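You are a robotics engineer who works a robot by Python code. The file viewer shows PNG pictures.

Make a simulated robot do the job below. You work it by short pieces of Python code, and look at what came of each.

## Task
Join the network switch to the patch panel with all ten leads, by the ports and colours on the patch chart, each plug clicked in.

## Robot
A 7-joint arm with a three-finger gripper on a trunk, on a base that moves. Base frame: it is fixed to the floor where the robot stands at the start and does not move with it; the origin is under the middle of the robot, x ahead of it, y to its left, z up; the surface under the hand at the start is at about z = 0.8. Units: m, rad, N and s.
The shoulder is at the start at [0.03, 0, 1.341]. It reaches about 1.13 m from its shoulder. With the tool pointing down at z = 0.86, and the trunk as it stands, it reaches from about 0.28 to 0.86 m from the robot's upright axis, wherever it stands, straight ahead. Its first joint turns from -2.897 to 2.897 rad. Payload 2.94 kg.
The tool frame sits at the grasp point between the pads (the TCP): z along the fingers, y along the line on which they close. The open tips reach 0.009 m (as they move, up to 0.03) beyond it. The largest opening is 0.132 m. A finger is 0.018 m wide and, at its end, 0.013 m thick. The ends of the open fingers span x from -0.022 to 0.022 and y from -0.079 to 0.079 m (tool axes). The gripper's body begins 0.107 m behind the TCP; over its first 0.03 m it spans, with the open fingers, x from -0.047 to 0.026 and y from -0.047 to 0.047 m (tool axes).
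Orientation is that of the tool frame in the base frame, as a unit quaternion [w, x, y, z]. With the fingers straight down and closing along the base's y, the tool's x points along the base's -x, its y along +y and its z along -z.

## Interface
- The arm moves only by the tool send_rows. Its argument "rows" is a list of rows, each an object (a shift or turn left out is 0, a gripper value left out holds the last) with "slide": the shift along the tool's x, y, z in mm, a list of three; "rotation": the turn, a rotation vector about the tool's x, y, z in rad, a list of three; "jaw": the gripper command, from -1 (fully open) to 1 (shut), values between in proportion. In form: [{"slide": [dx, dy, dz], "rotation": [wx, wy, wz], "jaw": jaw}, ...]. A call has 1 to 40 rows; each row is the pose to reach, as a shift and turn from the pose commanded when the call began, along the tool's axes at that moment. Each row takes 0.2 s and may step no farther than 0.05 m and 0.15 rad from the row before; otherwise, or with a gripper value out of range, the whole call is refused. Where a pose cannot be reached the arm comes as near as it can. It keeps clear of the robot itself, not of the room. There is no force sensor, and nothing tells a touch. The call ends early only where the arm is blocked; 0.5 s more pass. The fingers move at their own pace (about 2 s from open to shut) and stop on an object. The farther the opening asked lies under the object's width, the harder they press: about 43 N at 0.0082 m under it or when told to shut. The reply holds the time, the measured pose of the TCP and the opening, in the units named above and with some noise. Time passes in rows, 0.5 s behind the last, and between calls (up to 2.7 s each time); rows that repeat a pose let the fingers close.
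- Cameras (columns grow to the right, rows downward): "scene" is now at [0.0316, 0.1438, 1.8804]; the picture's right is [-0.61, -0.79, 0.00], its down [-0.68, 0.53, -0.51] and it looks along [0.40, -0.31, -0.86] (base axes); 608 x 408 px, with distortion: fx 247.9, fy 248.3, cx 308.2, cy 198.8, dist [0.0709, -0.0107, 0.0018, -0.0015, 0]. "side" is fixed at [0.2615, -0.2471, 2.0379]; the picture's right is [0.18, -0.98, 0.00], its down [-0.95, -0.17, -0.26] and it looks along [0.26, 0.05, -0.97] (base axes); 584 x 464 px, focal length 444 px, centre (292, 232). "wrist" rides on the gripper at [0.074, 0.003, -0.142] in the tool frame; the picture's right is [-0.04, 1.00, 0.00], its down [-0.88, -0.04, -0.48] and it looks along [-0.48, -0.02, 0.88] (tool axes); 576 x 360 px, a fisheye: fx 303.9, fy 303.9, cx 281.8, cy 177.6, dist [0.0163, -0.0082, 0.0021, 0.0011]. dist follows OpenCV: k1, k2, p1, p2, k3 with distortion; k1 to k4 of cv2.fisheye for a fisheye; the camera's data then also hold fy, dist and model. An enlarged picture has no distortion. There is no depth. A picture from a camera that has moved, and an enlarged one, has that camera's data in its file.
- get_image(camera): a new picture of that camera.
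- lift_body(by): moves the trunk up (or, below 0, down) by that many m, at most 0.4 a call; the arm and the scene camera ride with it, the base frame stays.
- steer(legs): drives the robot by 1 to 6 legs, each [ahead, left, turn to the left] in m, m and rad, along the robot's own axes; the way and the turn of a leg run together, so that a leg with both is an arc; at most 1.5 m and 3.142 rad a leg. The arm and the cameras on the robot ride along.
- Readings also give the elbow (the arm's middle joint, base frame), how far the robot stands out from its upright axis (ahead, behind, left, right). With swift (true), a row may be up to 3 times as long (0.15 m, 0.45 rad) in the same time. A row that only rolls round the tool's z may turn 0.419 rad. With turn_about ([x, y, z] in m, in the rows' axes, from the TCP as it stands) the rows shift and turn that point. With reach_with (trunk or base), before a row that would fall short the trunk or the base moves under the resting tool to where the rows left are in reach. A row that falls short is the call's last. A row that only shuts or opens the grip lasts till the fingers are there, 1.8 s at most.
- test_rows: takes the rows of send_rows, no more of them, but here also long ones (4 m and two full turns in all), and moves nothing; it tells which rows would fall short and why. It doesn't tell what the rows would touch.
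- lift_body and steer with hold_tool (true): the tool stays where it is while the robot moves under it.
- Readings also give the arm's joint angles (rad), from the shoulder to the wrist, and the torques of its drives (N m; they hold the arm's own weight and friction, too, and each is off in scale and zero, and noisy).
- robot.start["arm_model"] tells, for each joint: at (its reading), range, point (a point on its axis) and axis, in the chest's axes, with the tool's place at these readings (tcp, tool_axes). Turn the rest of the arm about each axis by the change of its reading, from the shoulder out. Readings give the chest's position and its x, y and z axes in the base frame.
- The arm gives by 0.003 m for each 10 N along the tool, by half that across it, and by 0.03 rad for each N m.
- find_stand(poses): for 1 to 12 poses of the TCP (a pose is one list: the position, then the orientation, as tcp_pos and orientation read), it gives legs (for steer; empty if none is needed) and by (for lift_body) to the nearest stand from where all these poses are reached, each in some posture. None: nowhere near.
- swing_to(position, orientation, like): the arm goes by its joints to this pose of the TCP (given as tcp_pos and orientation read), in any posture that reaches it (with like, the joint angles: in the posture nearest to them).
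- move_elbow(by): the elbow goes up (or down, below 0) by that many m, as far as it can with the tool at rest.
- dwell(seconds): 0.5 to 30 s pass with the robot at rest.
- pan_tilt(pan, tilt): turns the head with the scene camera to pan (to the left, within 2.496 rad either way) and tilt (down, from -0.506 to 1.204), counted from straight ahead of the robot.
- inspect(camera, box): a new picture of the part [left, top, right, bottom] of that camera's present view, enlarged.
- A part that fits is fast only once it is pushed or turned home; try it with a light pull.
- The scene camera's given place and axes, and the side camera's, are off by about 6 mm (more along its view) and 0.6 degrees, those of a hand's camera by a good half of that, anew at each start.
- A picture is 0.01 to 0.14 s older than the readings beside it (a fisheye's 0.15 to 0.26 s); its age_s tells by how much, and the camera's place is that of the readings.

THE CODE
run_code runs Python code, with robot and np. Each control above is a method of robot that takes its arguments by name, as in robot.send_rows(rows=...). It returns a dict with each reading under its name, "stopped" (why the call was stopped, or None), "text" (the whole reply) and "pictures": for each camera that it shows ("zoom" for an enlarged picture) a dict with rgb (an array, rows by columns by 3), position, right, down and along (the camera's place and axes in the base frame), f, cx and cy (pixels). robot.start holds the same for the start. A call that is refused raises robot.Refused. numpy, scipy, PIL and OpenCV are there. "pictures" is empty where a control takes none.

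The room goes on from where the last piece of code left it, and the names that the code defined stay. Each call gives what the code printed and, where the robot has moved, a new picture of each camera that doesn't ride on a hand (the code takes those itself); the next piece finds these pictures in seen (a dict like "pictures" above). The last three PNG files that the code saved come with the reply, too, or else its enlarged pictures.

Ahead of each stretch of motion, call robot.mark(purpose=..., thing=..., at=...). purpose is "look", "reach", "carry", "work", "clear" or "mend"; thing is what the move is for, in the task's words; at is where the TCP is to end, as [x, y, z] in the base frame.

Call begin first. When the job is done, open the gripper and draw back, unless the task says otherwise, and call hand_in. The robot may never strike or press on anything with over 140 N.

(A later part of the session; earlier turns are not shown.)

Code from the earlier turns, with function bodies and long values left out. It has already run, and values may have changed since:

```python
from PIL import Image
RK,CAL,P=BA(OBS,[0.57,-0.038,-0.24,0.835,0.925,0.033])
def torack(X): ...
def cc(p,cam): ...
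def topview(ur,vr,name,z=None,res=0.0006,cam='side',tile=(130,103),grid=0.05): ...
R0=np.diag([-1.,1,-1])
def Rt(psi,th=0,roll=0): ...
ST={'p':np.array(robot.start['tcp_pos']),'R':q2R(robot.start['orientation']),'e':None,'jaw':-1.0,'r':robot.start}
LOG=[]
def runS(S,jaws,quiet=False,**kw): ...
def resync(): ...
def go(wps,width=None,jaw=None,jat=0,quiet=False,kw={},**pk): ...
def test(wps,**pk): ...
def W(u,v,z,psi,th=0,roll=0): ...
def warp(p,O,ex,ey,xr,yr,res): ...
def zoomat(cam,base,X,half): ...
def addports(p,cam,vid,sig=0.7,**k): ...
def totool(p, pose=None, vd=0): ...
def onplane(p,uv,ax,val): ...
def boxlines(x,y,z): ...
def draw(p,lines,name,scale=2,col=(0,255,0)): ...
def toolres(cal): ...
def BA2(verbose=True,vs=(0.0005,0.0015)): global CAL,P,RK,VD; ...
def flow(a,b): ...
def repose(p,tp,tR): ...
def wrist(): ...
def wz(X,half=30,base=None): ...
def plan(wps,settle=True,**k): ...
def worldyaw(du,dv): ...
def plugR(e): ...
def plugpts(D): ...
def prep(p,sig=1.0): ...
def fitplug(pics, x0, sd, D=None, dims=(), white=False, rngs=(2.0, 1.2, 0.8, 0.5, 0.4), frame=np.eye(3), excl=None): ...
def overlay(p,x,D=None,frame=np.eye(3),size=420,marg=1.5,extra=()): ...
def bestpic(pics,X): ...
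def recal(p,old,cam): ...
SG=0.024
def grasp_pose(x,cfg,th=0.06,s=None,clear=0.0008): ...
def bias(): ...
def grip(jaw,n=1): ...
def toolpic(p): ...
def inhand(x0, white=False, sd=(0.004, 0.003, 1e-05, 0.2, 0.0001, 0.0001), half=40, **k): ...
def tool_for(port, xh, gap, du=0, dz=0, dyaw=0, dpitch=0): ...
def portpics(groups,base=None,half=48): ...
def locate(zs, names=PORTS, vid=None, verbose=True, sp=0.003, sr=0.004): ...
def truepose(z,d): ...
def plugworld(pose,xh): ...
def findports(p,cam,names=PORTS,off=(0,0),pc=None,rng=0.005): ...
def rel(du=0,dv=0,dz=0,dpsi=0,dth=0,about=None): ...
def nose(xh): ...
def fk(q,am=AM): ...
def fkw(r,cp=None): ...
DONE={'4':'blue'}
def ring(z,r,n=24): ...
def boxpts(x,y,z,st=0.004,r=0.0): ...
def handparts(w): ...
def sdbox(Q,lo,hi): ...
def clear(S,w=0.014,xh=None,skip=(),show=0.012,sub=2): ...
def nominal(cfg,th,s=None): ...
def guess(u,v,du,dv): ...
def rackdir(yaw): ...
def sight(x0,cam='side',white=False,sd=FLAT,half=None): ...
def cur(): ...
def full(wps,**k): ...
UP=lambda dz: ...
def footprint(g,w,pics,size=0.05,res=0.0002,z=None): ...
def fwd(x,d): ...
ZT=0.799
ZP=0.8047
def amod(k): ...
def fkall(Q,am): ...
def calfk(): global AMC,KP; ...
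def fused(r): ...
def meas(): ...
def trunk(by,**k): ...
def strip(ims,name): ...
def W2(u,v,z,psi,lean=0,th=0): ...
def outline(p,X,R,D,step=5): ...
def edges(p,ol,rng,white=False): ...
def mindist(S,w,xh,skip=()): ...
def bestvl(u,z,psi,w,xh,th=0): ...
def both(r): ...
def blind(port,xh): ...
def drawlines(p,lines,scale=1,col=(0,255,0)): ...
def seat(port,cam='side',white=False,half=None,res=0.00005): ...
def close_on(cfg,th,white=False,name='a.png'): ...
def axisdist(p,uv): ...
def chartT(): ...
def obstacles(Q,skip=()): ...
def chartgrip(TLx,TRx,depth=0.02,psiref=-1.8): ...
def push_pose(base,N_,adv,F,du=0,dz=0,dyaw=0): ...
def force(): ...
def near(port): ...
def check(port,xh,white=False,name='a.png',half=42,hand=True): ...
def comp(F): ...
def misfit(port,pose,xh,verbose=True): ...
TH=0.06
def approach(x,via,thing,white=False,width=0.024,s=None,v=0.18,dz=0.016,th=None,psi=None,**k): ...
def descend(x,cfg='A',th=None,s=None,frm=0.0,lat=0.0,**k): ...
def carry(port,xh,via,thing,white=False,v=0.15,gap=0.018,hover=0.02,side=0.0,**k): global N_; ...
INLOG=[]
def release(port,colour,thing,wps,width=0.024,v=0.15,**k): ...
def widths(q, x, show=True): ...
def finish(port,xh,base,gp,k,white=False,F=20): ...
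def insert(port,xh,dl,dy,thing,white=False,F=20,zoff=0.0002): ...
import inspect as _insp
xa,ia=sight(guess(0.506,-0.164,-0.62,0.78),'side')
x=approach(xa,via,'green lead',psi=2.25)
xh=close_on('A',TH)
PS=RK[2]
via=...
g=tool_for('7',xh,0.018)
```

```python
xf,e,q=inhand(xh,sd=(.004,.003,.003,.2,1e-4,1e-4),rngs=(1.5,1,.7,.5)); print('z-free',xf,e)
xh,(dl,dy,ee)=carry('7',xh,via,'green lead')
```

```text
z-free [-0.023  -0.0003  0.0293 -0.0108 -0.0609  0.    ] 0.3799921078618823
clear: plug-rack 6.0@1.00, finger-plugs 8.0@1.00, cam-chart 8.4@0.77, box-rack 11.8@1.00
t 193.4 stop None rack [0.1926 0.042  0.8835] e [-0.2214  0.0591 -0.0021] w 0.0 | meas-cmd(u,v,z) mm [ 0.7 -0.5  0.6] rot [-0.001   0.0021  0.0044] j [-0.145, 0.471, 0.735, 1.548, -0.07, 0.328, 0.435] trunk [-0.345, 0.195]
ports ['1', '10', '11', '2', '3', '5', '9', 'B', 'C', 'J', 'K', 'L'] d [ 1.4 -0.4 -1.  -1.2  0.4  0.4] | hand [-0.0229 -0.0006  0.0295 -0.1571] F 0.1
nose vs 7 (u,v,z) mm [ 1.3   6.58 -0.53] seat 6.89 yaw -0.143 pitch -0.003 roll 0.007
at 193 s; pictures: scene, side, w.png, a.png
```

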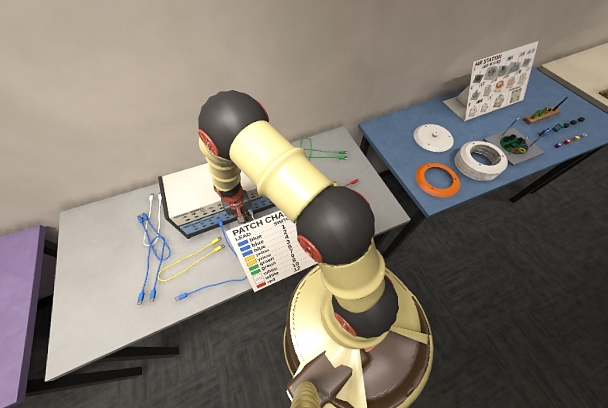

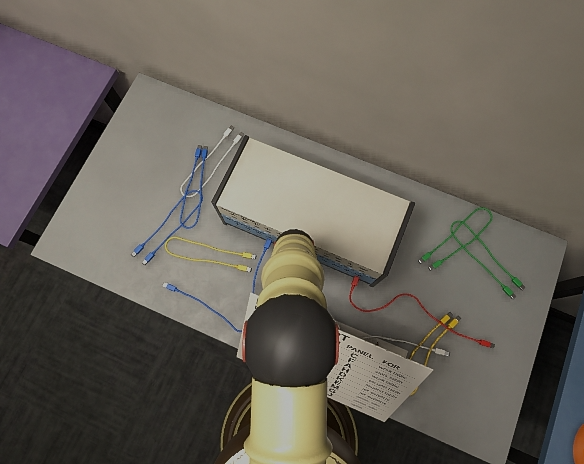

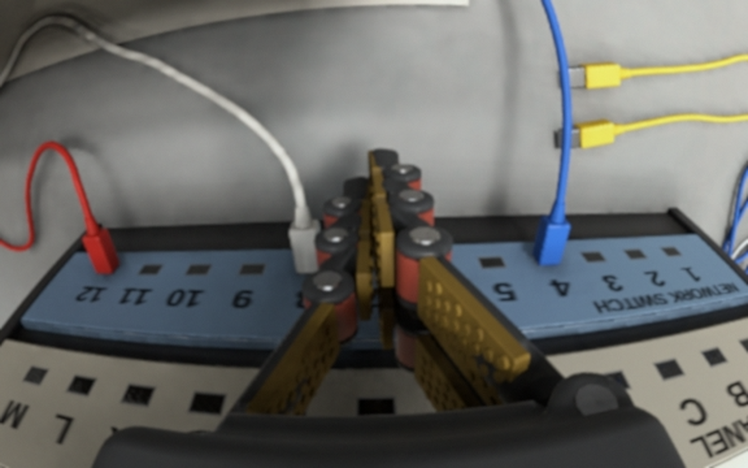

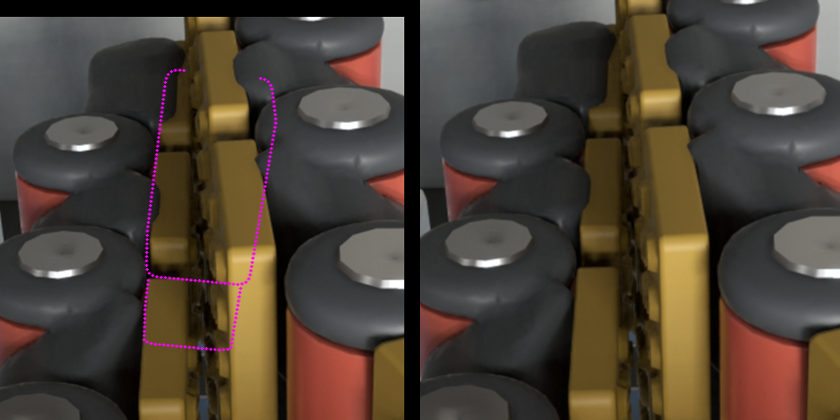

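```python
_=topview((0.38,0.84),(-0.38,0.05),'t.png',res=0.0005)
print([ (l[2]['t'],l[2]['grip_width']) for l in LOG[-6:]])
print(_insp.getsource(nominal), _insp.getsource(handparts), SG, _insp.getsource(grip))
```

```text
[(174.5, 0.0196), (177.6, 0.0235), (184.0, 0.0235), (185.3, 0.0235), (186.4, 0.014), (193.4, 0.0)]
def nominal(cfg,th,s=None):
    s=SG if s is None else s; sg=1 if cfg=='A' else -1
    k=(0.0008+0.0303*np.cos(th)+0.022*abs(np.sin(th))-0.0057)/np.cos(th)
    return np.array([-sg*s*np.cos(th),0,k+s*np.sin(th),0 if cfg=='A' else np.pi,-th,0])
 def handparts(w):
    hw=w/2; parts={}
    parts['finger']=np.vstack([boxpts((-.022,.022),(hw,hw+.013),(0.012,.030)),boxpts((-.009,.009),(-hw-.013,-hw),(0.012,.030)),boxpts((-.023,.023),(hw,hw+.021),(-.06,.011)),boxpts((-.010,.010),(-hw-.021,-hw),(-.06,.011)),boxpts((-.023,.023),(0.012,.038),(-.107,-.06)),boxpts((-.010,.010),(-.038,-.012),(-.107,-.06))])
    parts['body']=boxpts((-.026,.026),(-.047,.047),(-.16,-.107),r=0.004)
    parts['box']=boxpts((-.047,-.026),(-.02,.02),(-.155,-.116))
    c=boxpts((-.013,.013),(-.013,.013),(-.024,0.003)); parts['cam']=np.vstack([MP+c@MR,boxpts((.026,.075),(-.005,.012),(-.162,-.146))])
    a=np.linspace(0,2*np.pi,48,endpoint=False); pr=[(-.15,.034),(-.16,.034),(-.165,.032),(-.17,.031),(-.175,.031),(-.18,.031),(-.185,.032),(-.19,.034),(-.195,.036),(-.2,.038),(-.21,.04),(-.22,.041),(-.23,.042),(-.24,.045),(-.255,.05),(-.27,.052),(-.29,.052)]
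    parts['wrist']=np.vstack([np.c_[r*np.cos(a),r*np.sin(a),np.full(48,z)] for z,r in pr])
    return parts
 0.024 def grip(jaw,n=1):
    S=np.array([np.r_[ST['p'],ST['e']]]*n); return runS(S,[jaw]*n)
at 193 s; pictures: t.png
```

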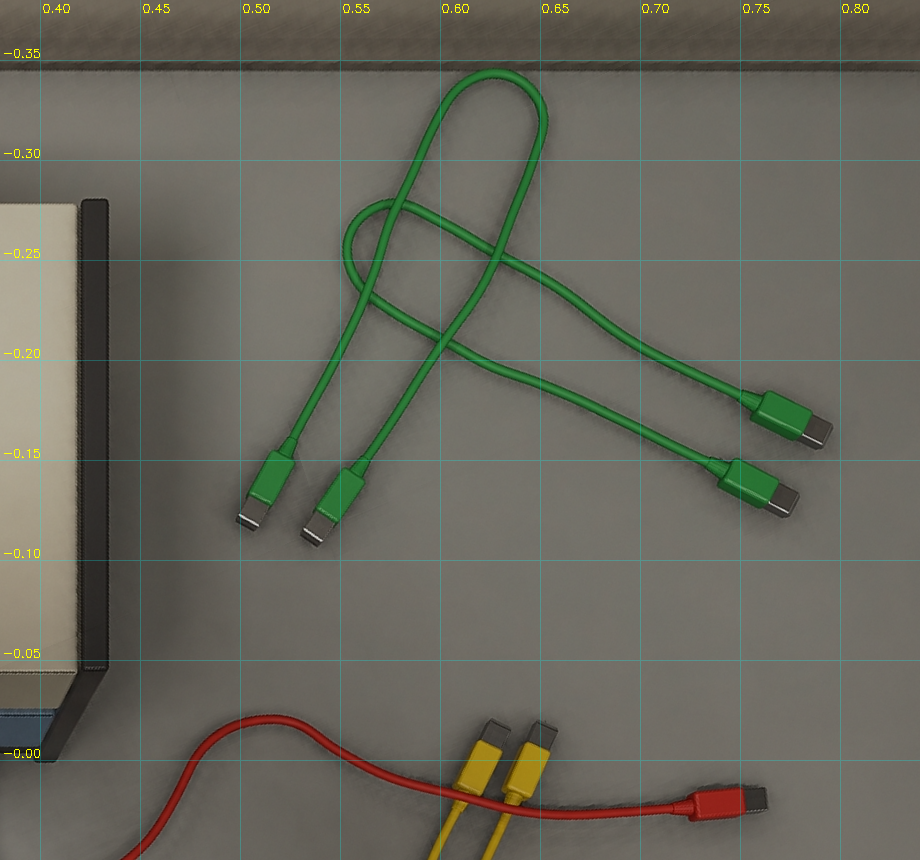

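```python
def grasp_pose(x,cfg,th=0.06,s=None,clear=-0.0008):
    s=SG if s is None else s
    psi=x[3]+(0 if cfg=='A' else np.pi); tt=th if cfg=='A' else -th
    psi+=2*np.pi*np.round((ST['e'][0]-psi)/(2*np.pi))
    R=Rt(psi,tt); d=np.array([np.cos(x[3]),np.sin(x[3]),0])
    z=ZT+clear+0.0303*np.cos(th)+0.022*abs(np.sin(th))
    G=np.array(x[:3])-d*s; k=(z-ZP)/np.cos(th)
    return np.r_[G-R[:,2]*k,psi,tt,0]
SG=0.0255
def descend(x,cfg='A',th=None,s=None,frm=0.0,lat=0.0,**k):
    g=grasp_pose(x,cfg,TH if th is None else th,s); b=bias(); b[3:]*=0.5; g=g-b-UP(0.0003)
    off=fwd(x,frm)+np.r_[-np.sin(x[3])*lat,np.cos(x[3])*lat,0,0,0,0]
    return go([g+off+UP(0.008),g+off,g] if (frm or lat) else [g+UP(0.007),g],v=0.05,rad=0.003,**k)
def approach(x,via,thing,white=False,width=0.024,s=None,v=0.18,dz=0.017,th=None,psi=None,purpose='reach',**k):
    th=TH if th is None else th
    g=grasp_pose(x,'A',th,s)
    if psi is not None: g[3]+=2*np.pi*np.round((psi-g[3])/(2*np.pi))
    b=bias(); b[3:]=0
    wps=list(via)+[g+UP(0.05)-b,g+UP(dz)-b]; c=clear(full(wps)[1:],width)
    assert min(a[0] for a in c.values())>0.002
    robot.mark(purpose=purpose,thing=thing,at=[float(v) for v in g[:3]])
    r=go(wps,v=v,width=width,**k)
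    x2,im=sight(x,'wrist',white=white); g=grasp_pose(x2,'A',th,s)
    strip([im,footprint(g,width,[cc(wz([x2[:3]],75),'wrist')],res=0.00025)],'a.png'); return x2
xa,ia=sight(guess(0.510,-0.130,-0.47,0.88),'side'); xb,ib=sight(guess(0.543,-0.122,-0.55,0.83),'side')
g=grasp_pose(xa,'A',TH); g[3]=xa[3]; print(torack(g[:3]),g[3:])
via=[rel(0,0.008,0.03),W(0.26,0.055,0.96,PS+0.7,0.06),W(0.44,0.06,0.97,1.5,0.06),W(0.52,-0.06,0.94,2.2,0.06)]
test(via+[g+UP(0.05),g])
c=clear(full(via+[g+UP(0.05),g+UP(0.017)])[1:],0.021,show=0.03)
strip([ia,ib],'b.png')
```

```text
side plug [ 0.5088 -0.1288  0.8047] dir [-0.4801  0.8772] ang [2.4053 0.     0.    ] rms 0.26
side plug [ 0.5419 -0.1208  0.8047] dir [-0.5699  0.8217] ang [2.2997 0.     0.    ] rms 0.23
[ 0.5218 -0.1525  0.8298] [2.4053 0.06   0.    ]
every row is in reach
clear: finger-plugs 4.6@0.00, cam-chart 12.5@0.04, finger-table 16.5@1.00, box-rack 18.0@0.00, finger-rack 20.8@0.00, body-rack 27.2@0.00
at 193 s; pictures: scene, side, b.png
```

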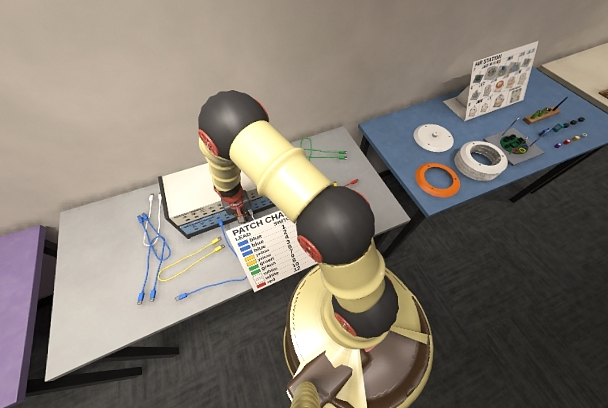

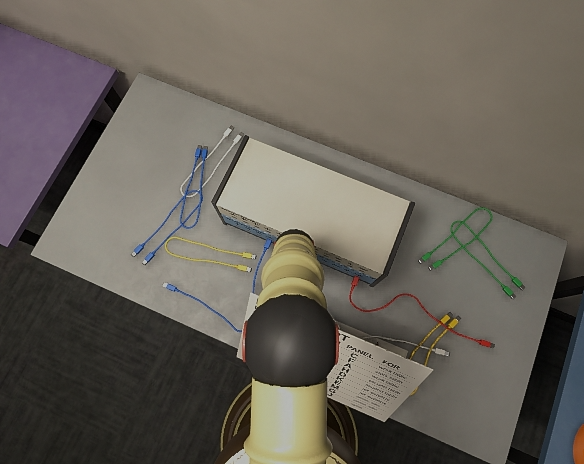

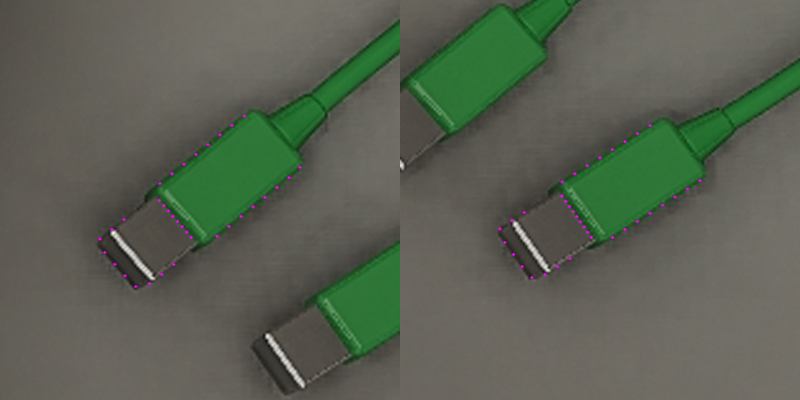

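```python
x=approach(xa,via,'green lead',psi=2.4,width=0.022,purpose='mend',jat=3)
```

```text
clear: finger-plugs 4.1@0.00
t 199.7 stop None rack [ 0.5213 -0.1526  0.845 ] e [ 2.4016  0.0628 -0.0008] w 0.0222 | meas-cmd(u,v,z) mm [ 0.2 -0.5 -1.2] rot [ 0.0025  0.0015 -0.0036] j [0.433, 0.949, 0.511, 0.939, 0.03, 0.796, -2.852] trunk [-0.345, 0.195]
wrist plug [ 0.5075 -0.13    0.8047] dir [-0.4831  0.8756] ang [ 2.4019 -0.      0.    ] rms 0.26
at 200 s; pictures: scene, side, a.png
```

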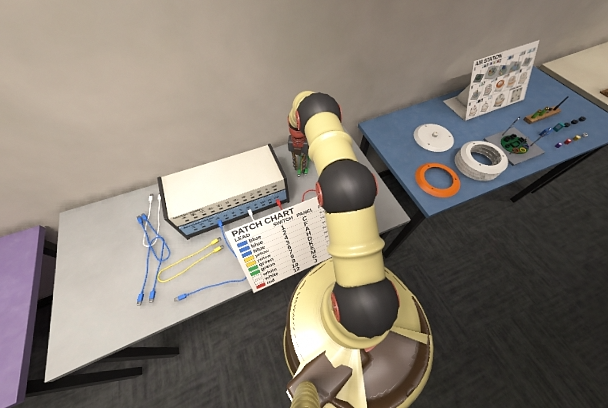

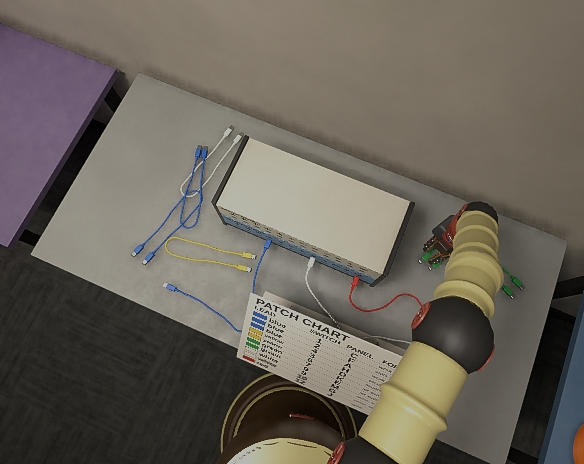

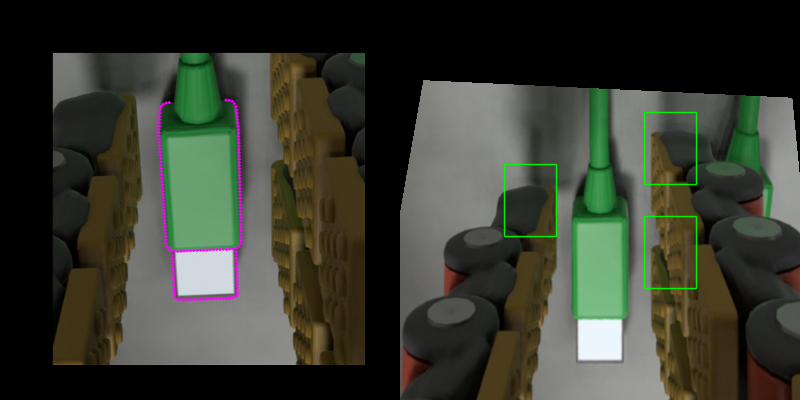

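```python
for i in range(5):
    r=robot.get_image(camera='wrist'); print({k:v for k,v in r.items() if k in('t','tcp_pos','chest position')}, r['pictures']['wrist']['position'])
print(ST['r']['tcp_pos'],meas()[0],ST['p'])
xz,im=sight(x,'wrist',sd=[.004,.004,.004,.2,1e-4,1e-4])
for l in LOG[-14:]:
    r=l[2]; p,R=fk(r['joint angles'],AMC); C=np.array(r['chest axes']).T; p=np.array(r['chest position'])+C@p
    print(r['t'],'cmd z %.4f'%l[0][2],'raw-cmd %.1f fk-cmd %.1f'%((r['tcp_pos'][2]-l[0][2])*1e3,(p[2]-l[0][2])*1e3),r['chest position'][2],r['joint torques'][:4])
```

```text
{} [ 0.6452 -0.635   0.9827]
{} [ 0.6452 -0.635   0.9827]
{} [ 0.6452 -0.635   0.9827]
{} [ 0.6452 -0.635   0.9827]
{} [ 0.6452 -0.635   0.9827]
[0.5869, -0.5778, 0.8455] [ 0.5866 -0.5781  0.845 ] [ 0.5861 -0.5778  0.8462]
wrist plug [ 0.5073 -0.1296  0.8039] dir [-0.4831  0.8756] ang [ 2.4019 -0.      0.    ] rms 0.26
167.0 cmd z 0.8824 raw-cmd -3.7 fk-cmd -2.1 1.2801 [0.18, -16.92, -26.0, -7.09]
168.0 cmd z 0.8841 raw-cmd -1.7 fk-cmd -2.4 1.2802 [-0.33, -16.98, -26.16, -7.12]
169.2 cmd z 0.8839 raw-cmd -1.8 fk-cmd -1.8 1.2807 [-2.36, -17.84, -27.98, -9.72]
169.9 cmd z 0.8836 raw-cmd -1.4 fk-cmd -1.8 1.2807 [-1.15, -17.57, -29.25, -11.18]
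171.3 cmd z 0.8824 raw-cmd 0.1 fk-cmd -1.5 1.2804 [-5.81, -20.5, -40.04, -23.18]
172.5 cmd z 0.8842 raw-cmd -1.4 fk-cmd -2.4 1.2803 [1.73, -17.87, -25.12, -5.56]
173.5 cmd z 0.8844 raw-cmd -1.5 fk-cmd -2.5 1.2805 [1.72, -17.78, -25.38, -3.41]
174.5 cmd z 0.8844 raw-cmd -5.0 fk-cmd -2.0 1.2808 [-0.09, -17.87, -26.35, -6.74]
177.6 cmd z 1.0700 raw-cmd -1.7 fk-cmd -3.3 1.2795 [-0.15, -15.35, -29.4, -12.1]
184.0 cmd z 0.8474 raw-cmd -0.1 fk-cmd 1.5 1.2816 [-0.15, -26.63, -33.26, -12.86]
185.3 cmd z 0.8311 raw-cmd 1.1 fk-cmd 1.7 1.2816 [-0.16, -27.58, -32.66, -12.55]
186.4 cmd z 0.8311 raw-cmd 0.9 fk-cmd 1.8 1.2816 [-0.3, -27.73, -32.82, -13.1]
193.4 cmd z 0.8829 raw-cmd 0.4 fk-cmd 0.8 1.2805 [-0.07, -19.08, -27.29, -7.72]
199.7 cmd z 0.8462 raw-cmd -0.7 fk-cmd -1.7 1.2792 [-0.52, -26.67, -31.95, -11.77]
at 200 s; pictures: 817_zoom.png
```

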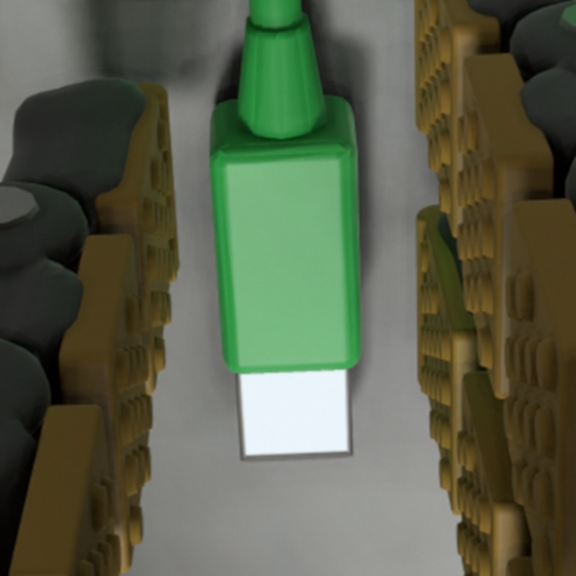

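```python
def descend(x,cfg='A',th=None,s=None,frm=0.0,lat=0.0,dz=-0.001,**k):
    g=grasp_pose(x,cfg,TH if th is None else th,s); b=bias(); b[3:]*=0.5; g=g-b+UP(dz)
    off=fwd(x,frm)+np.r_[-np.sin(x[3])*lat,np.cos(x[3])*lat,0,0,0,0]
    return go([g+off+UP(0.008),g+off+UP(0.0008),g] if (frm or lat) else [g+UP(0.007),g],v=0.05,rad=0.003,**k)
x[:2]=xz[:2]
r=descend(x); print(r['tcp_pos'],r['joint torques']); xh=close_on('A',TH)
xf,e,q=inhand(xh,sd=(.004,.003,.003,.2,1e-4,1e-4),rngs=(1.5,1,.7,.5)); print('z-free',xf,e)
```

```text
t 200.8 stop None rack [ 0.5214 -0.1527  0.8301] e [2.4016 0.0624 0.0003] w 0.0222 | meas-cmd(u,v,z) mm [ 1.2 -0.1  0.2] rot [ 0.0026  0.0028 -0.0022] j [0.433, 0.977, 0.511, 0.923, 0.03, 0.784, -2.852] trunk [-0.345, 0.195]
[0.5874, -0.5782, 0.8311] [0.31, -26.56, -31.97, -12.63, 0.13, -0.02, -0.29]
t 202.0 stop None rack [ 0.5216 -0.1528  0.8302] e [ 2.4016  0.0628 -0.0007] w 0.014 | meas-cmd(u,v,z) mm [ 1.4 -0.2  0.3] rot [ 0.0036  0.0024 -0.0021] j [0.433, 0.977, 0.511, 0.922, 0.03, 0.785, -2.854] trunk [-0.345, 0.195]
in hand [-0.0237 -0.0006  0.027  -0.0284 -0.0614  0.    ] rms 0.31 nominal z 0.0282 tq [-0.42, -26.25, -32.12, -11.75, 0.09, 0.09, -0.25]
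z-free [-0.0243 -0.0006  0.0281 -0.0283 -0.0614  0.    ] 0.27532131116362946
at 202 s; pictures: scene, side, a.png
```

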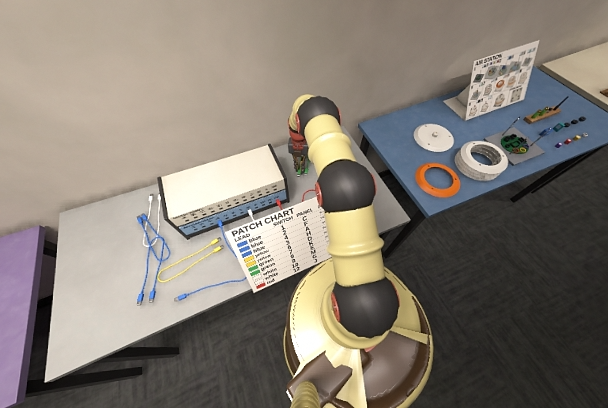

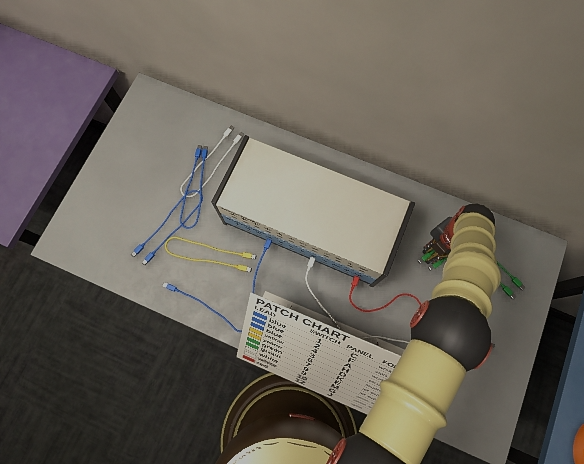

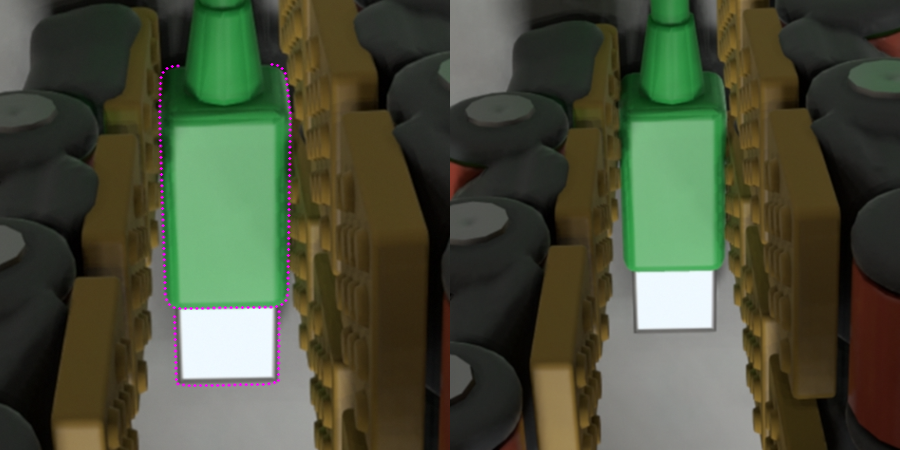

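```python
xh[:3]=(xh[:3]*0.4+xf[:3]*0.6); xh0,e,q0=inhand(xh)
robot.mark(purpose='carry',thing='green lead',at=[float(v) for v in tool_for('7',xh,0.018)[:3]])
go([rel(-0.002,0.004,0.012),rel(-0.008,0.025,0.035)],v=0.1)
xh1,e,q=inhand(xh0); xf1,e1,_=inhand(xh1,sd=(.004,.003,.003,.2,1e-4,1e-4),rngs=(1.5,1,.7,.5)); print(xh0,xh1,e,xf1,e1)
strip([overlay(q0,xh0,frame=R0,size=450,marg=1.4),overlay(q,xh0,frame=R0,size=450,marg=1.4)],'a.png')
```

```text
t 203.5 stop None rack [ 0.5127 -0.1276  0.8636] e [2.4015 0.0648 0.0012] w 0.014 | meas-cmd(u,v,z) mm [ 0.5  0.1 -1.3] rot [ 0.0036  0.0051 -0.0022] j [0.428, 0.845, 0.559, 1.038, 0.031, 0.756, -2.85] trunk [-0.345, 0.195]
[-0.024  -0.0006  0.0277 -0.0282 -0.0614  0.    ] [-0.0241 -0.0006  0.0277 -0.0305 -0.0614  0.    ] 0.2913291635030506 [-0.0247 -0.0006  0.0288 -0.0309 -0.0614  0.    ] 0.2847794254100434
at 203 s; pictures: scene, side, a.png
```

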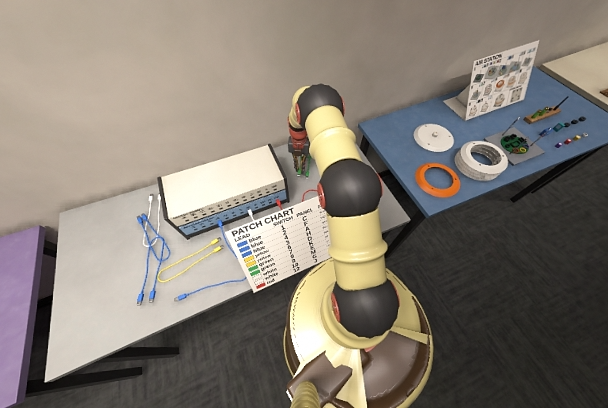

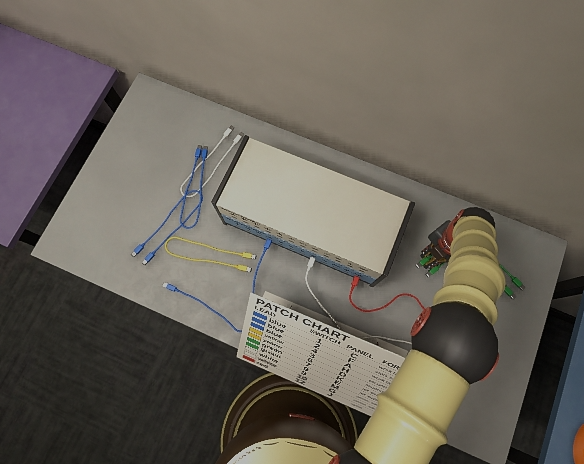

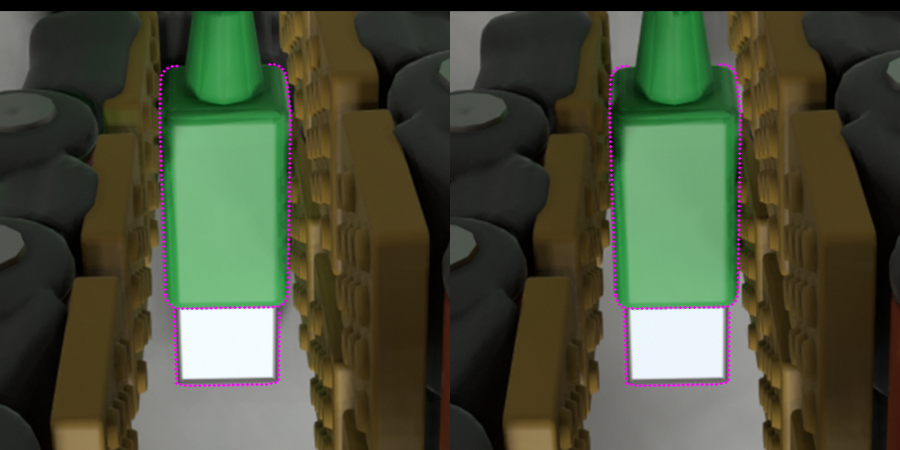

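```python
xh=xh1.copy(); xh[:3]=(xh1[:3]+xf1[:3])/2
via=[W(0.495,-0.04,0.905,2.25,0.06),W(0.45,0.07,0.92,1.6,0.06),W(0.33,0.088,0.92,PS+1.4,0.06),W(0.225,0.066,0.915,PS+0.85,0.06)]
xh,(dl,dy,ee)=carry('7',xh,via,'green lead',v=0.13)
```

```text
clear: plug-rack 6.0@1.00, finger-plugs 8.0@1.00, cam-chart 8.5@0.75, box-rack 10.8@1.00
t 209.9 stop None rack [0.1933 0.0443 0.8833] e [-0.2003  0.0626 -0.0036] w 0.014 | meas-cmd(u,v,z) mm [ 1.4  0.3 -1. ] rot [-0.002  -0.0009  0.0048] j [-0.147, 0.49, 0.693, 1.587, -0.077, 0.309, 0.424] trunk [-0.345, 0.195]
ports ['1', '10', '11', '2', '3', '9', 'B', 'C', 'J', 'K', 'L'] d [ 1.9  0.5 -1.  -1.2  0.6 -0.6] | hand [-0.0245 -0.0004  0.0283 -0.0186] F 0.5
nose vs 7 (u,v,z) mm [-1.1   6.33  1.17] seat 5.62 yaw 0.016 pitch 0.000 roll -0.003
at 210 s; pictures: scene, side, w.png, a.png
```

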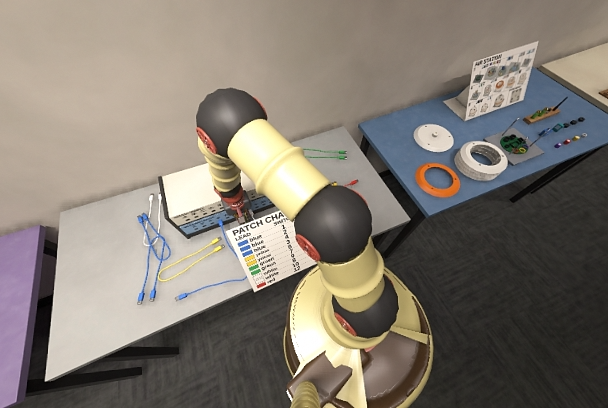

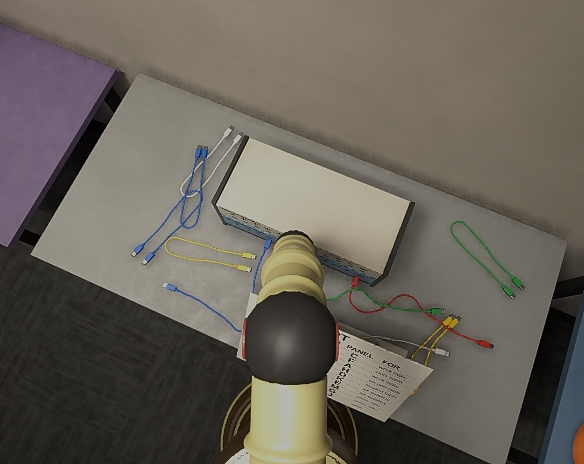

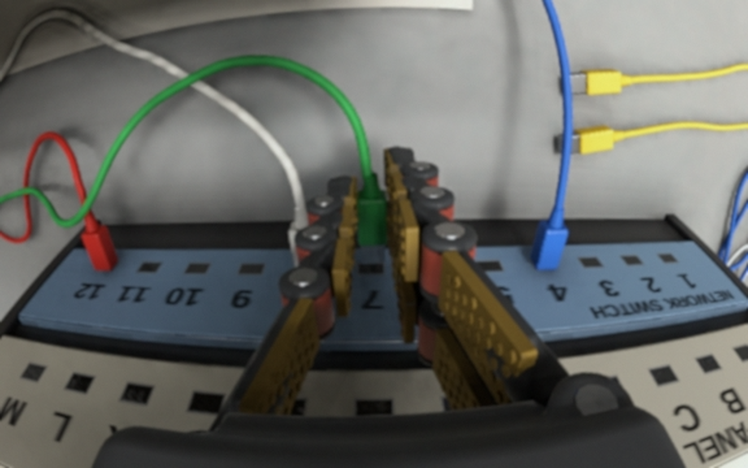

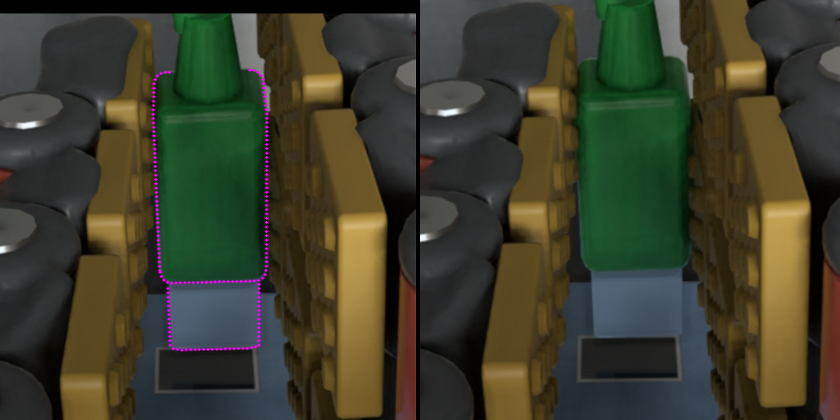

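```python
def finish(port,xh,base,gp,k,white=False,F=20,pull=-5.0):
    N_=nose(xh)
    go([push_pose(base,N_,gp+0.0075,7,**k),push_pose(base,N_,gp+0.0117,8,**k),push_pose(base,N_,gp+0.0117,F,**k)],v=0.03,rad=0.001,quiet=True)
    xh,(d2,_,_)=check(port,xh,white,name='b.png'); seat_=(d2[1]-0.6*d2[2])*1e3; INLOG.append((port,d2.copy(),seat_))
    if seat_>-11.1: print('NOT HOME'); return False,xh,(base,gp,k,d2)
    go([push_pose(base,N_,gp+0.0117,pull,**k)],v=0.04,quiet=True)
    xh,(d3,_,_)=check(port,xh,white,name='b.png'); s3=(d3[1]-0.6*d3[2])*1e3
    ok=s3<-11.0 and s3-seat_<0.45; print('HELD' if ok else 'MOVED'); return ok,xh,(base,gp,k,d3)
ok,xh,st=insert('7',xh,dl,dy,'green lead')
```

```text
ports ['1', '10', '11', '2', '3', '5', '9', 'B', 'C', 'J', 'K', 'L', 'M'] d [ 0.4  0.4 -0.6 -2.5  0.9  6.5] | hand [-0.0244 -0.0004  0.0283 -0.0187] F 0.0
nose vs 7 (u,v,z) mm [0.97 2.26 0.62] seat 1.89 yaw 0.004 pitch -0.001 roll -0.001
ports ['1', '10', '11', '2', '3', '5', '9', 'C', 'D', 'J', 'K', 'L', 'M'] d [ 0.6 -0.7 -1.  -2.3  2.2 -1. ] | hand [-0.0246 -0.0006  0.0283 -0.0291] F 3.8
nose vs 7 (u,v,z) mm [ 0.31 -5.62  0.81] seat -6.10 yaw -0.019 pitch -0.004 roll 0.002
ports ['1', '10', '11', '2', '3', '5', '9', 'C', 'D', 'J', 'K', 'L'] d [-0.3 -0.5  0.7 -0.5  0.1 -0. ] | hand [-0.0246 -0.0006  0.0283 -0.0307] F 17.8
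nose vs 7 (u,v,z) mm [  0.48 -11.66   0.81] seat -12.14 yaw -0.018 pitch -0.001 roll 0.001
ports ['1', '10', '11', '2', '3', '5', '9', 'C', 'D', 'J', 'K', 'L'] d [-0.2 -1.4  0.6  6.7 -2.3  7.9] | hand [-0.0246 -0.0006  0.0283 -0.0301] F -2.9
nose vs 7 (u,v,z) mm [  0.49 -11.53   0.81] seat -12.02 yaw -0.014 pitch 0.001 roll 0.000
HELD
at 215 s; pictures: scene, side, a.png, b.png
```

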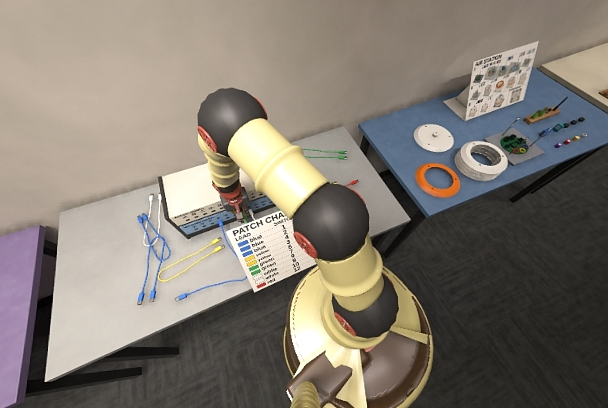

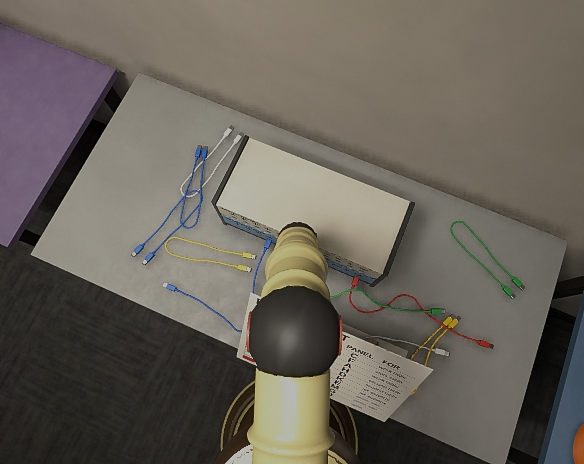

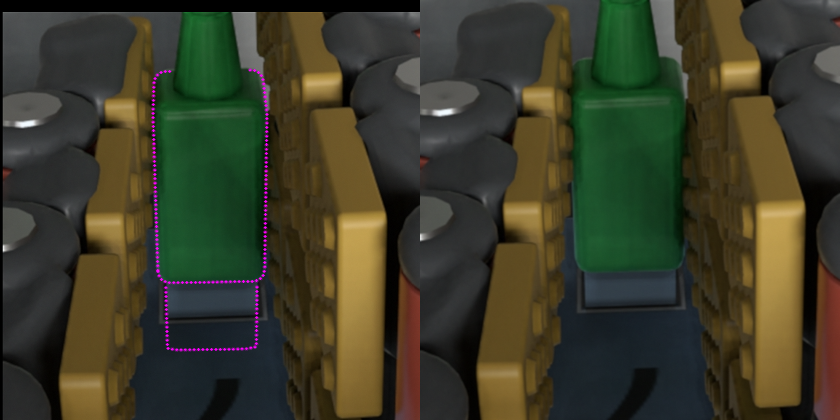

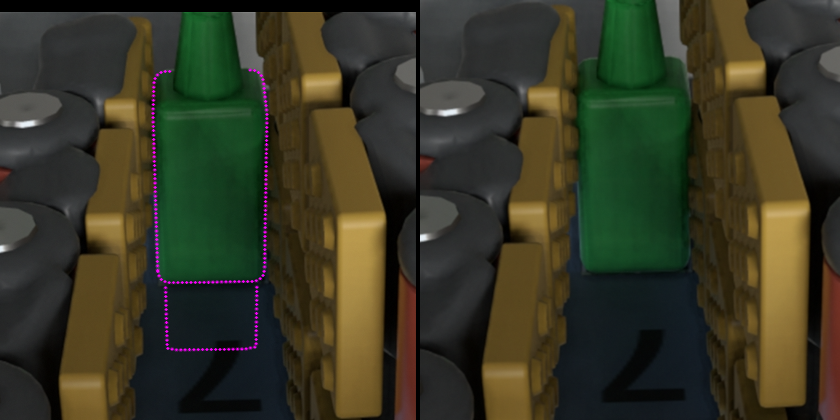

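```python
_=topview((0.25,0.87),(-0.32,0.3),'t.png',res=0.00065)
xa,ia=sight(guess(0.767,-0.133,0.92,0.38),'side'); xb,ib=sight(guess(0.782,-0.168,0.92,0.38),'side'); strip([ia,ib],'a.png')
```

```text
side plug [ 0.7658 -0.133   0.8047] dir [0.8853 0.4651] ang [-2.2901  0.     -0.    ] rms 0.32
side plug [ 0.7824 -0.1671  0.8047] dir [0.8951 0.4459] ang [-2.2685  0.     -0.    ] rms 0.31
at 215 s; pictures: t.png, a.png
```

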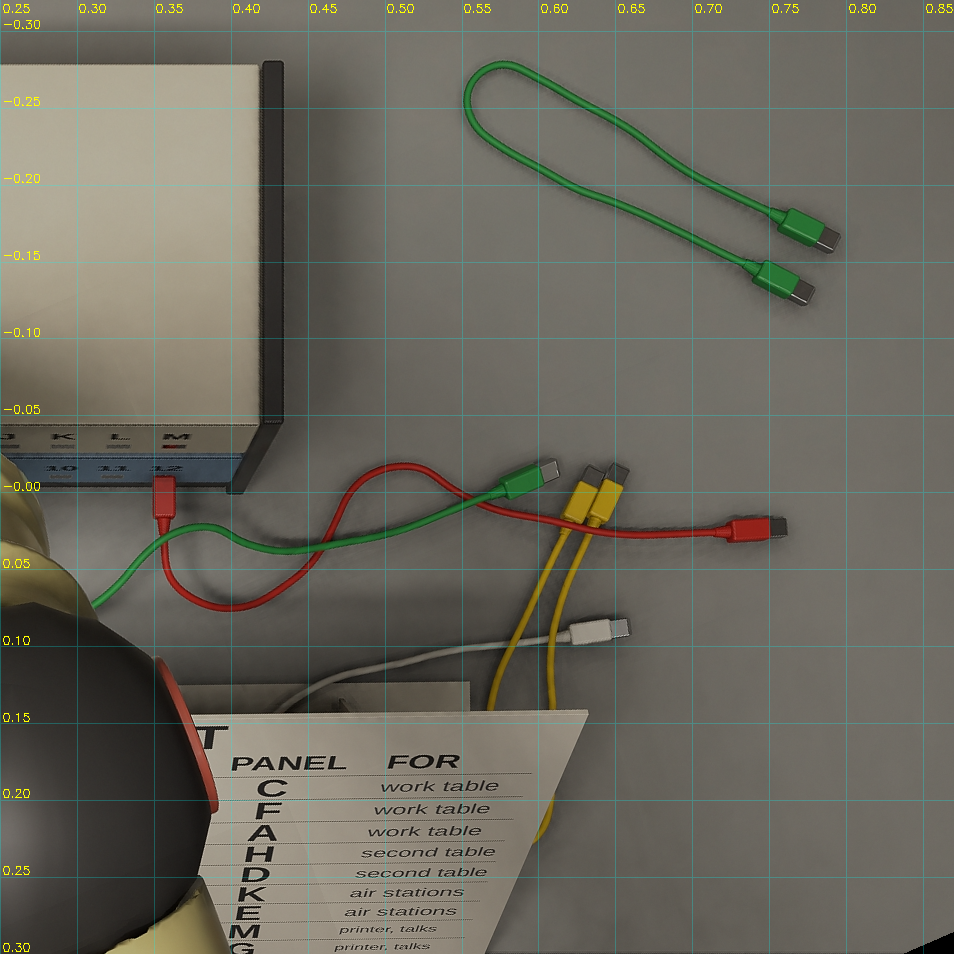

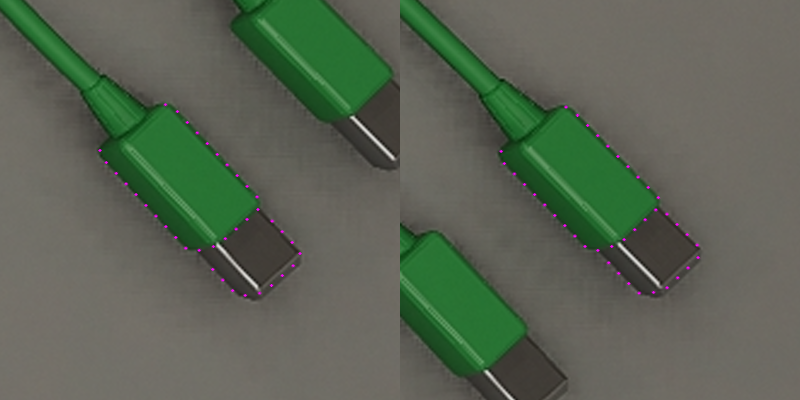

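```python
_=topview((-0.46,0.2),(-0.35,0.32),'t.png',res=0.0007)
```

```text
at 215 s; pictures: t.png
```

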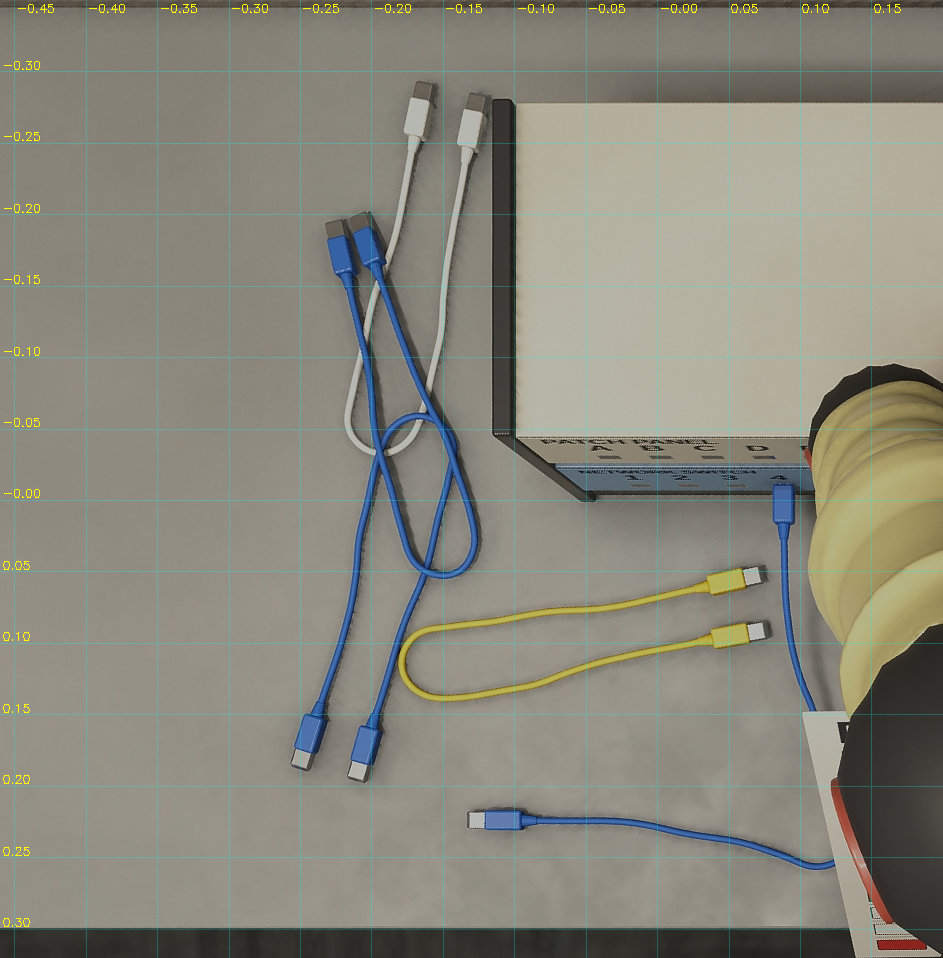

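```python
g=grasp_pose(xb,'A',TH); print(torack(g[:3]),g[3:])
via=[rel(0,0.002,0.018),W(0.205,0.04,0.96,PS-0.1,0.06),W(0.42,0.055,1.0,PS-0.9,0.06),W(0.68,-0.10,0.95,-2.0,0.06)]
test(via+[g+UP(0.05),g]); DONE['7']='green'
c=clear(full(via+[g+UP(0.05),g+UP(0.017)])[1:],0.022,skip=('7',),show=0.03)
```

```text
[ 0.7582 -0.1791  0.8298] [-2.2685  0.06    0.    ]
every row is in reach
clear: finger-plugs 1.6@0.00, finger-rack 6.0@0.00, body-rack 13.4@0.00, finger-table 16.5@1.00, box-rack 17.1@0.00
at 215 s; pictures: scene, side
```

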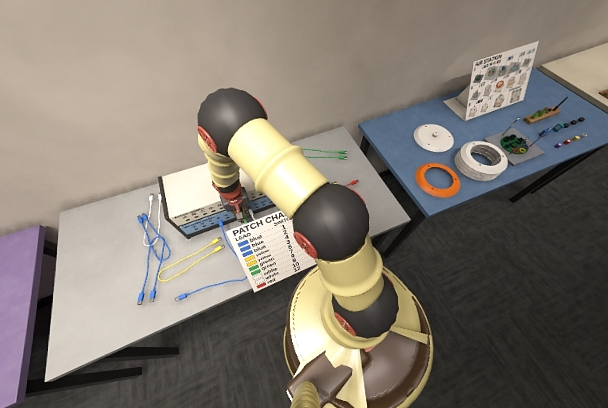

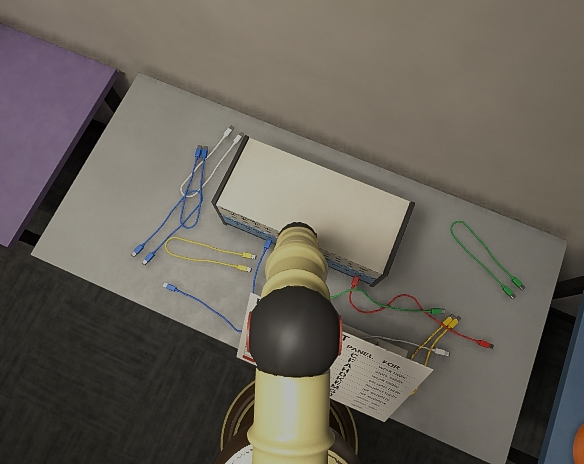

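```python
r=release('7','green','green lead',[W(0.20,0.04,0.95,PS-0.05,0.06)],width=0.023)
x=approach(xb,[W(0.42,0.055,1.0,PS-0.9,0.06),W(0.68,-0.10,0.95,-2.0,0.06)],'green lead',psi=-2.27,width=0.023,v=0.2)
xz,im=sight(x,'wrist',sd=[.004,.004,.004,.2,1e-4,1e-4]); print(ST['r']['tcp_pos'],meas()[0])
Image.fromarray(seat('7','side')).save('b.png')
```

```text
clear: finger-plugs 2.6@0.00, finger-rack 6.1@0.00
t 216.0 stop None rack [0.1927 0.0295 0.8844] e [-0.2275  0.0551  0.0003] w 0.0195 | meas-cmd(u,v,z) mm [1.1 0.9 1.1] rot [ 0.0021 -0.0007 -0.0025] j [-0.136, 0.515, 0.675, 1.552, -0.054, 0.342, 0.419] trunk [-0.345, 0.195]
t 217.4 stop None rack [0.2012 0.0389 0.9501] e [-0.2806  0.0636  0.0009] w 0.0222 | meas-cmd(u,v,z) mm [ 1.2 -1.1  0.1] rot [-0.0002 -0.0037  0.005 ] j [-0.131, 0.372, 0.653, 1.646, -0.058, 0.408, 0.468] trunk [-0.345, 0.195]
clear: finger-rack 10.8@0.31
t 222.8 stop None rack [ 0.7574 -0.1785  0.8471] e [-2.2673  0.0564 -0.0038] w 0.0222 | meas-cmd(u,v,z) mm [ 0.4 -0.6  0.5] rot [0.0052 0.0006 0.0011] j [0.691, 1.272, 0.243, 0.653, -0.065, 0.972, 1.616] trunk [-0.345, 0.195]
wrist plug [ 0.7794 -0.1682  0.8047] dir [0.8958 0.4444] ang [-2.2669 -0.      0.    ] rms 0.40
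wrist plug [ 0.7788 -0.1685  0.806 ] dir [0.8956 0.4448] ang [-2.2673 -0.      0.    ] rms 0.38
[0.5558, -0.8137, 0.8466] [ 0.5567 -0.8138  0.8471]
7 side plug front (u,v) mm [-0.06  0.03] rms 0.13
at 223 s; pictures: scene, side, a.png, b.png
```

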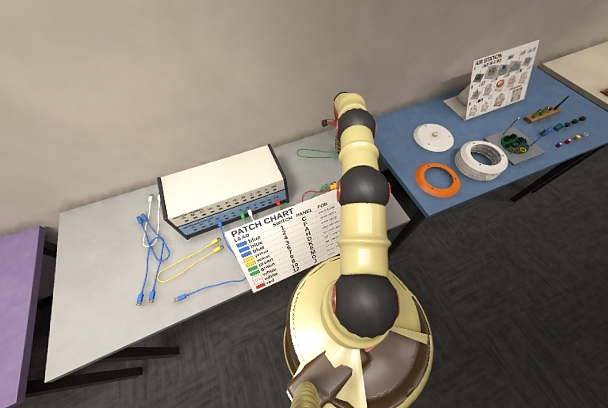

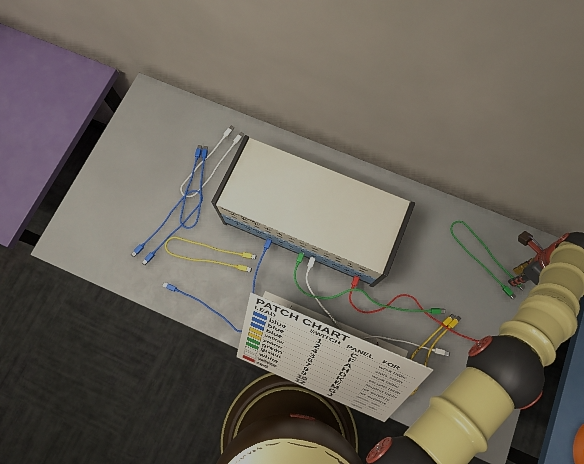

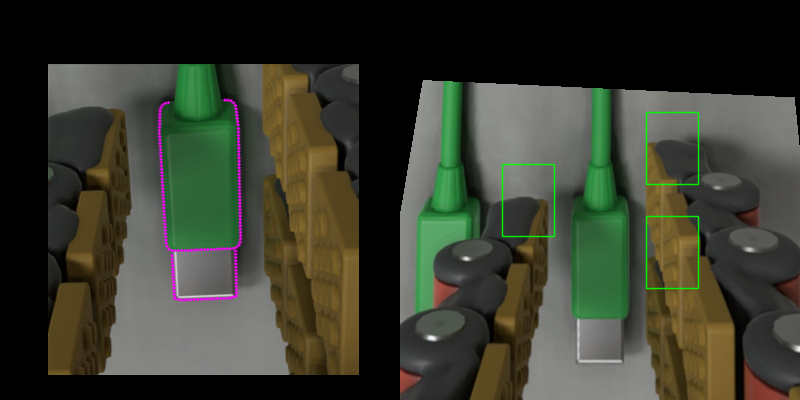

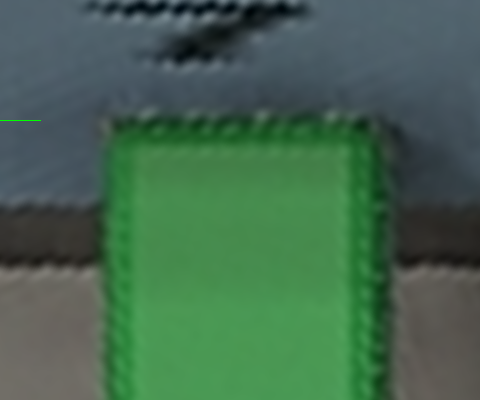

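```python
def take(x,white=False,**k):
    r=descend(x,**k); print('raw',r['tcp_pos'],r['joint torques']); xh=close_on('A',TH,white=white)
    xf,e,q=inhand(xh,white=white,sd=(.004,.003,.003,.2,1e-4,1e-4),rngs=(1.5,1,.7,.5)); print('z-free',xf,'%.2f'%e,'raw z',ST['r']['tcp_pos'][2]); return xh,xf
xh,xf=take(x)
```

```text
t 223.9 stop None rack [ 0.7561 -0.1803  0.8308] e [-2.2672  0.0549 -0.0024] w 0.0222 | meas-cmd(u,v,z) mm [ 1.3 -0.7  2.5] rot [ 0.0081 -0.0011  0.0003] j [0.689, 1.311, 0.234, 0.627, -0.065, 0.969, 1.618] trunk [-0.345, 0.195]
raw [0.5588, -0.8133, 0.8303] [0.32, -28.24, -32.45, -12.9, -0.03, 0.07, -0.22]
t 225.1 stop None rack [ 0.7569 -0.1807  0.83  ] e [-2.268   0.0603  0.0007] w 0.0137 | meas-cmd(u,v,z) mm [ 2.  -1.1  1.7] rot [ 0.0019 -0.0001 -0.0005] j [0.688, 1.311, 0.236, 0.627, -0.072, 0.963, 1.625] trunk [-0.345, 0.195]
in hand [-0.0265 -0.0004  0.0273 -0.0146 -0.0602  0.    ] rms 0.36 nominal z 0.0282 tq [-0.23, -27.02, -32.08, -13.09, -0.07, 0.28, -0.11]
z-free [-0.0262 -0.0004  0.0267 -0.0153 -0.0602  0.    ] 0.35 raw z 0.8299
at 225 s; pictures: scene, side, a.png
```

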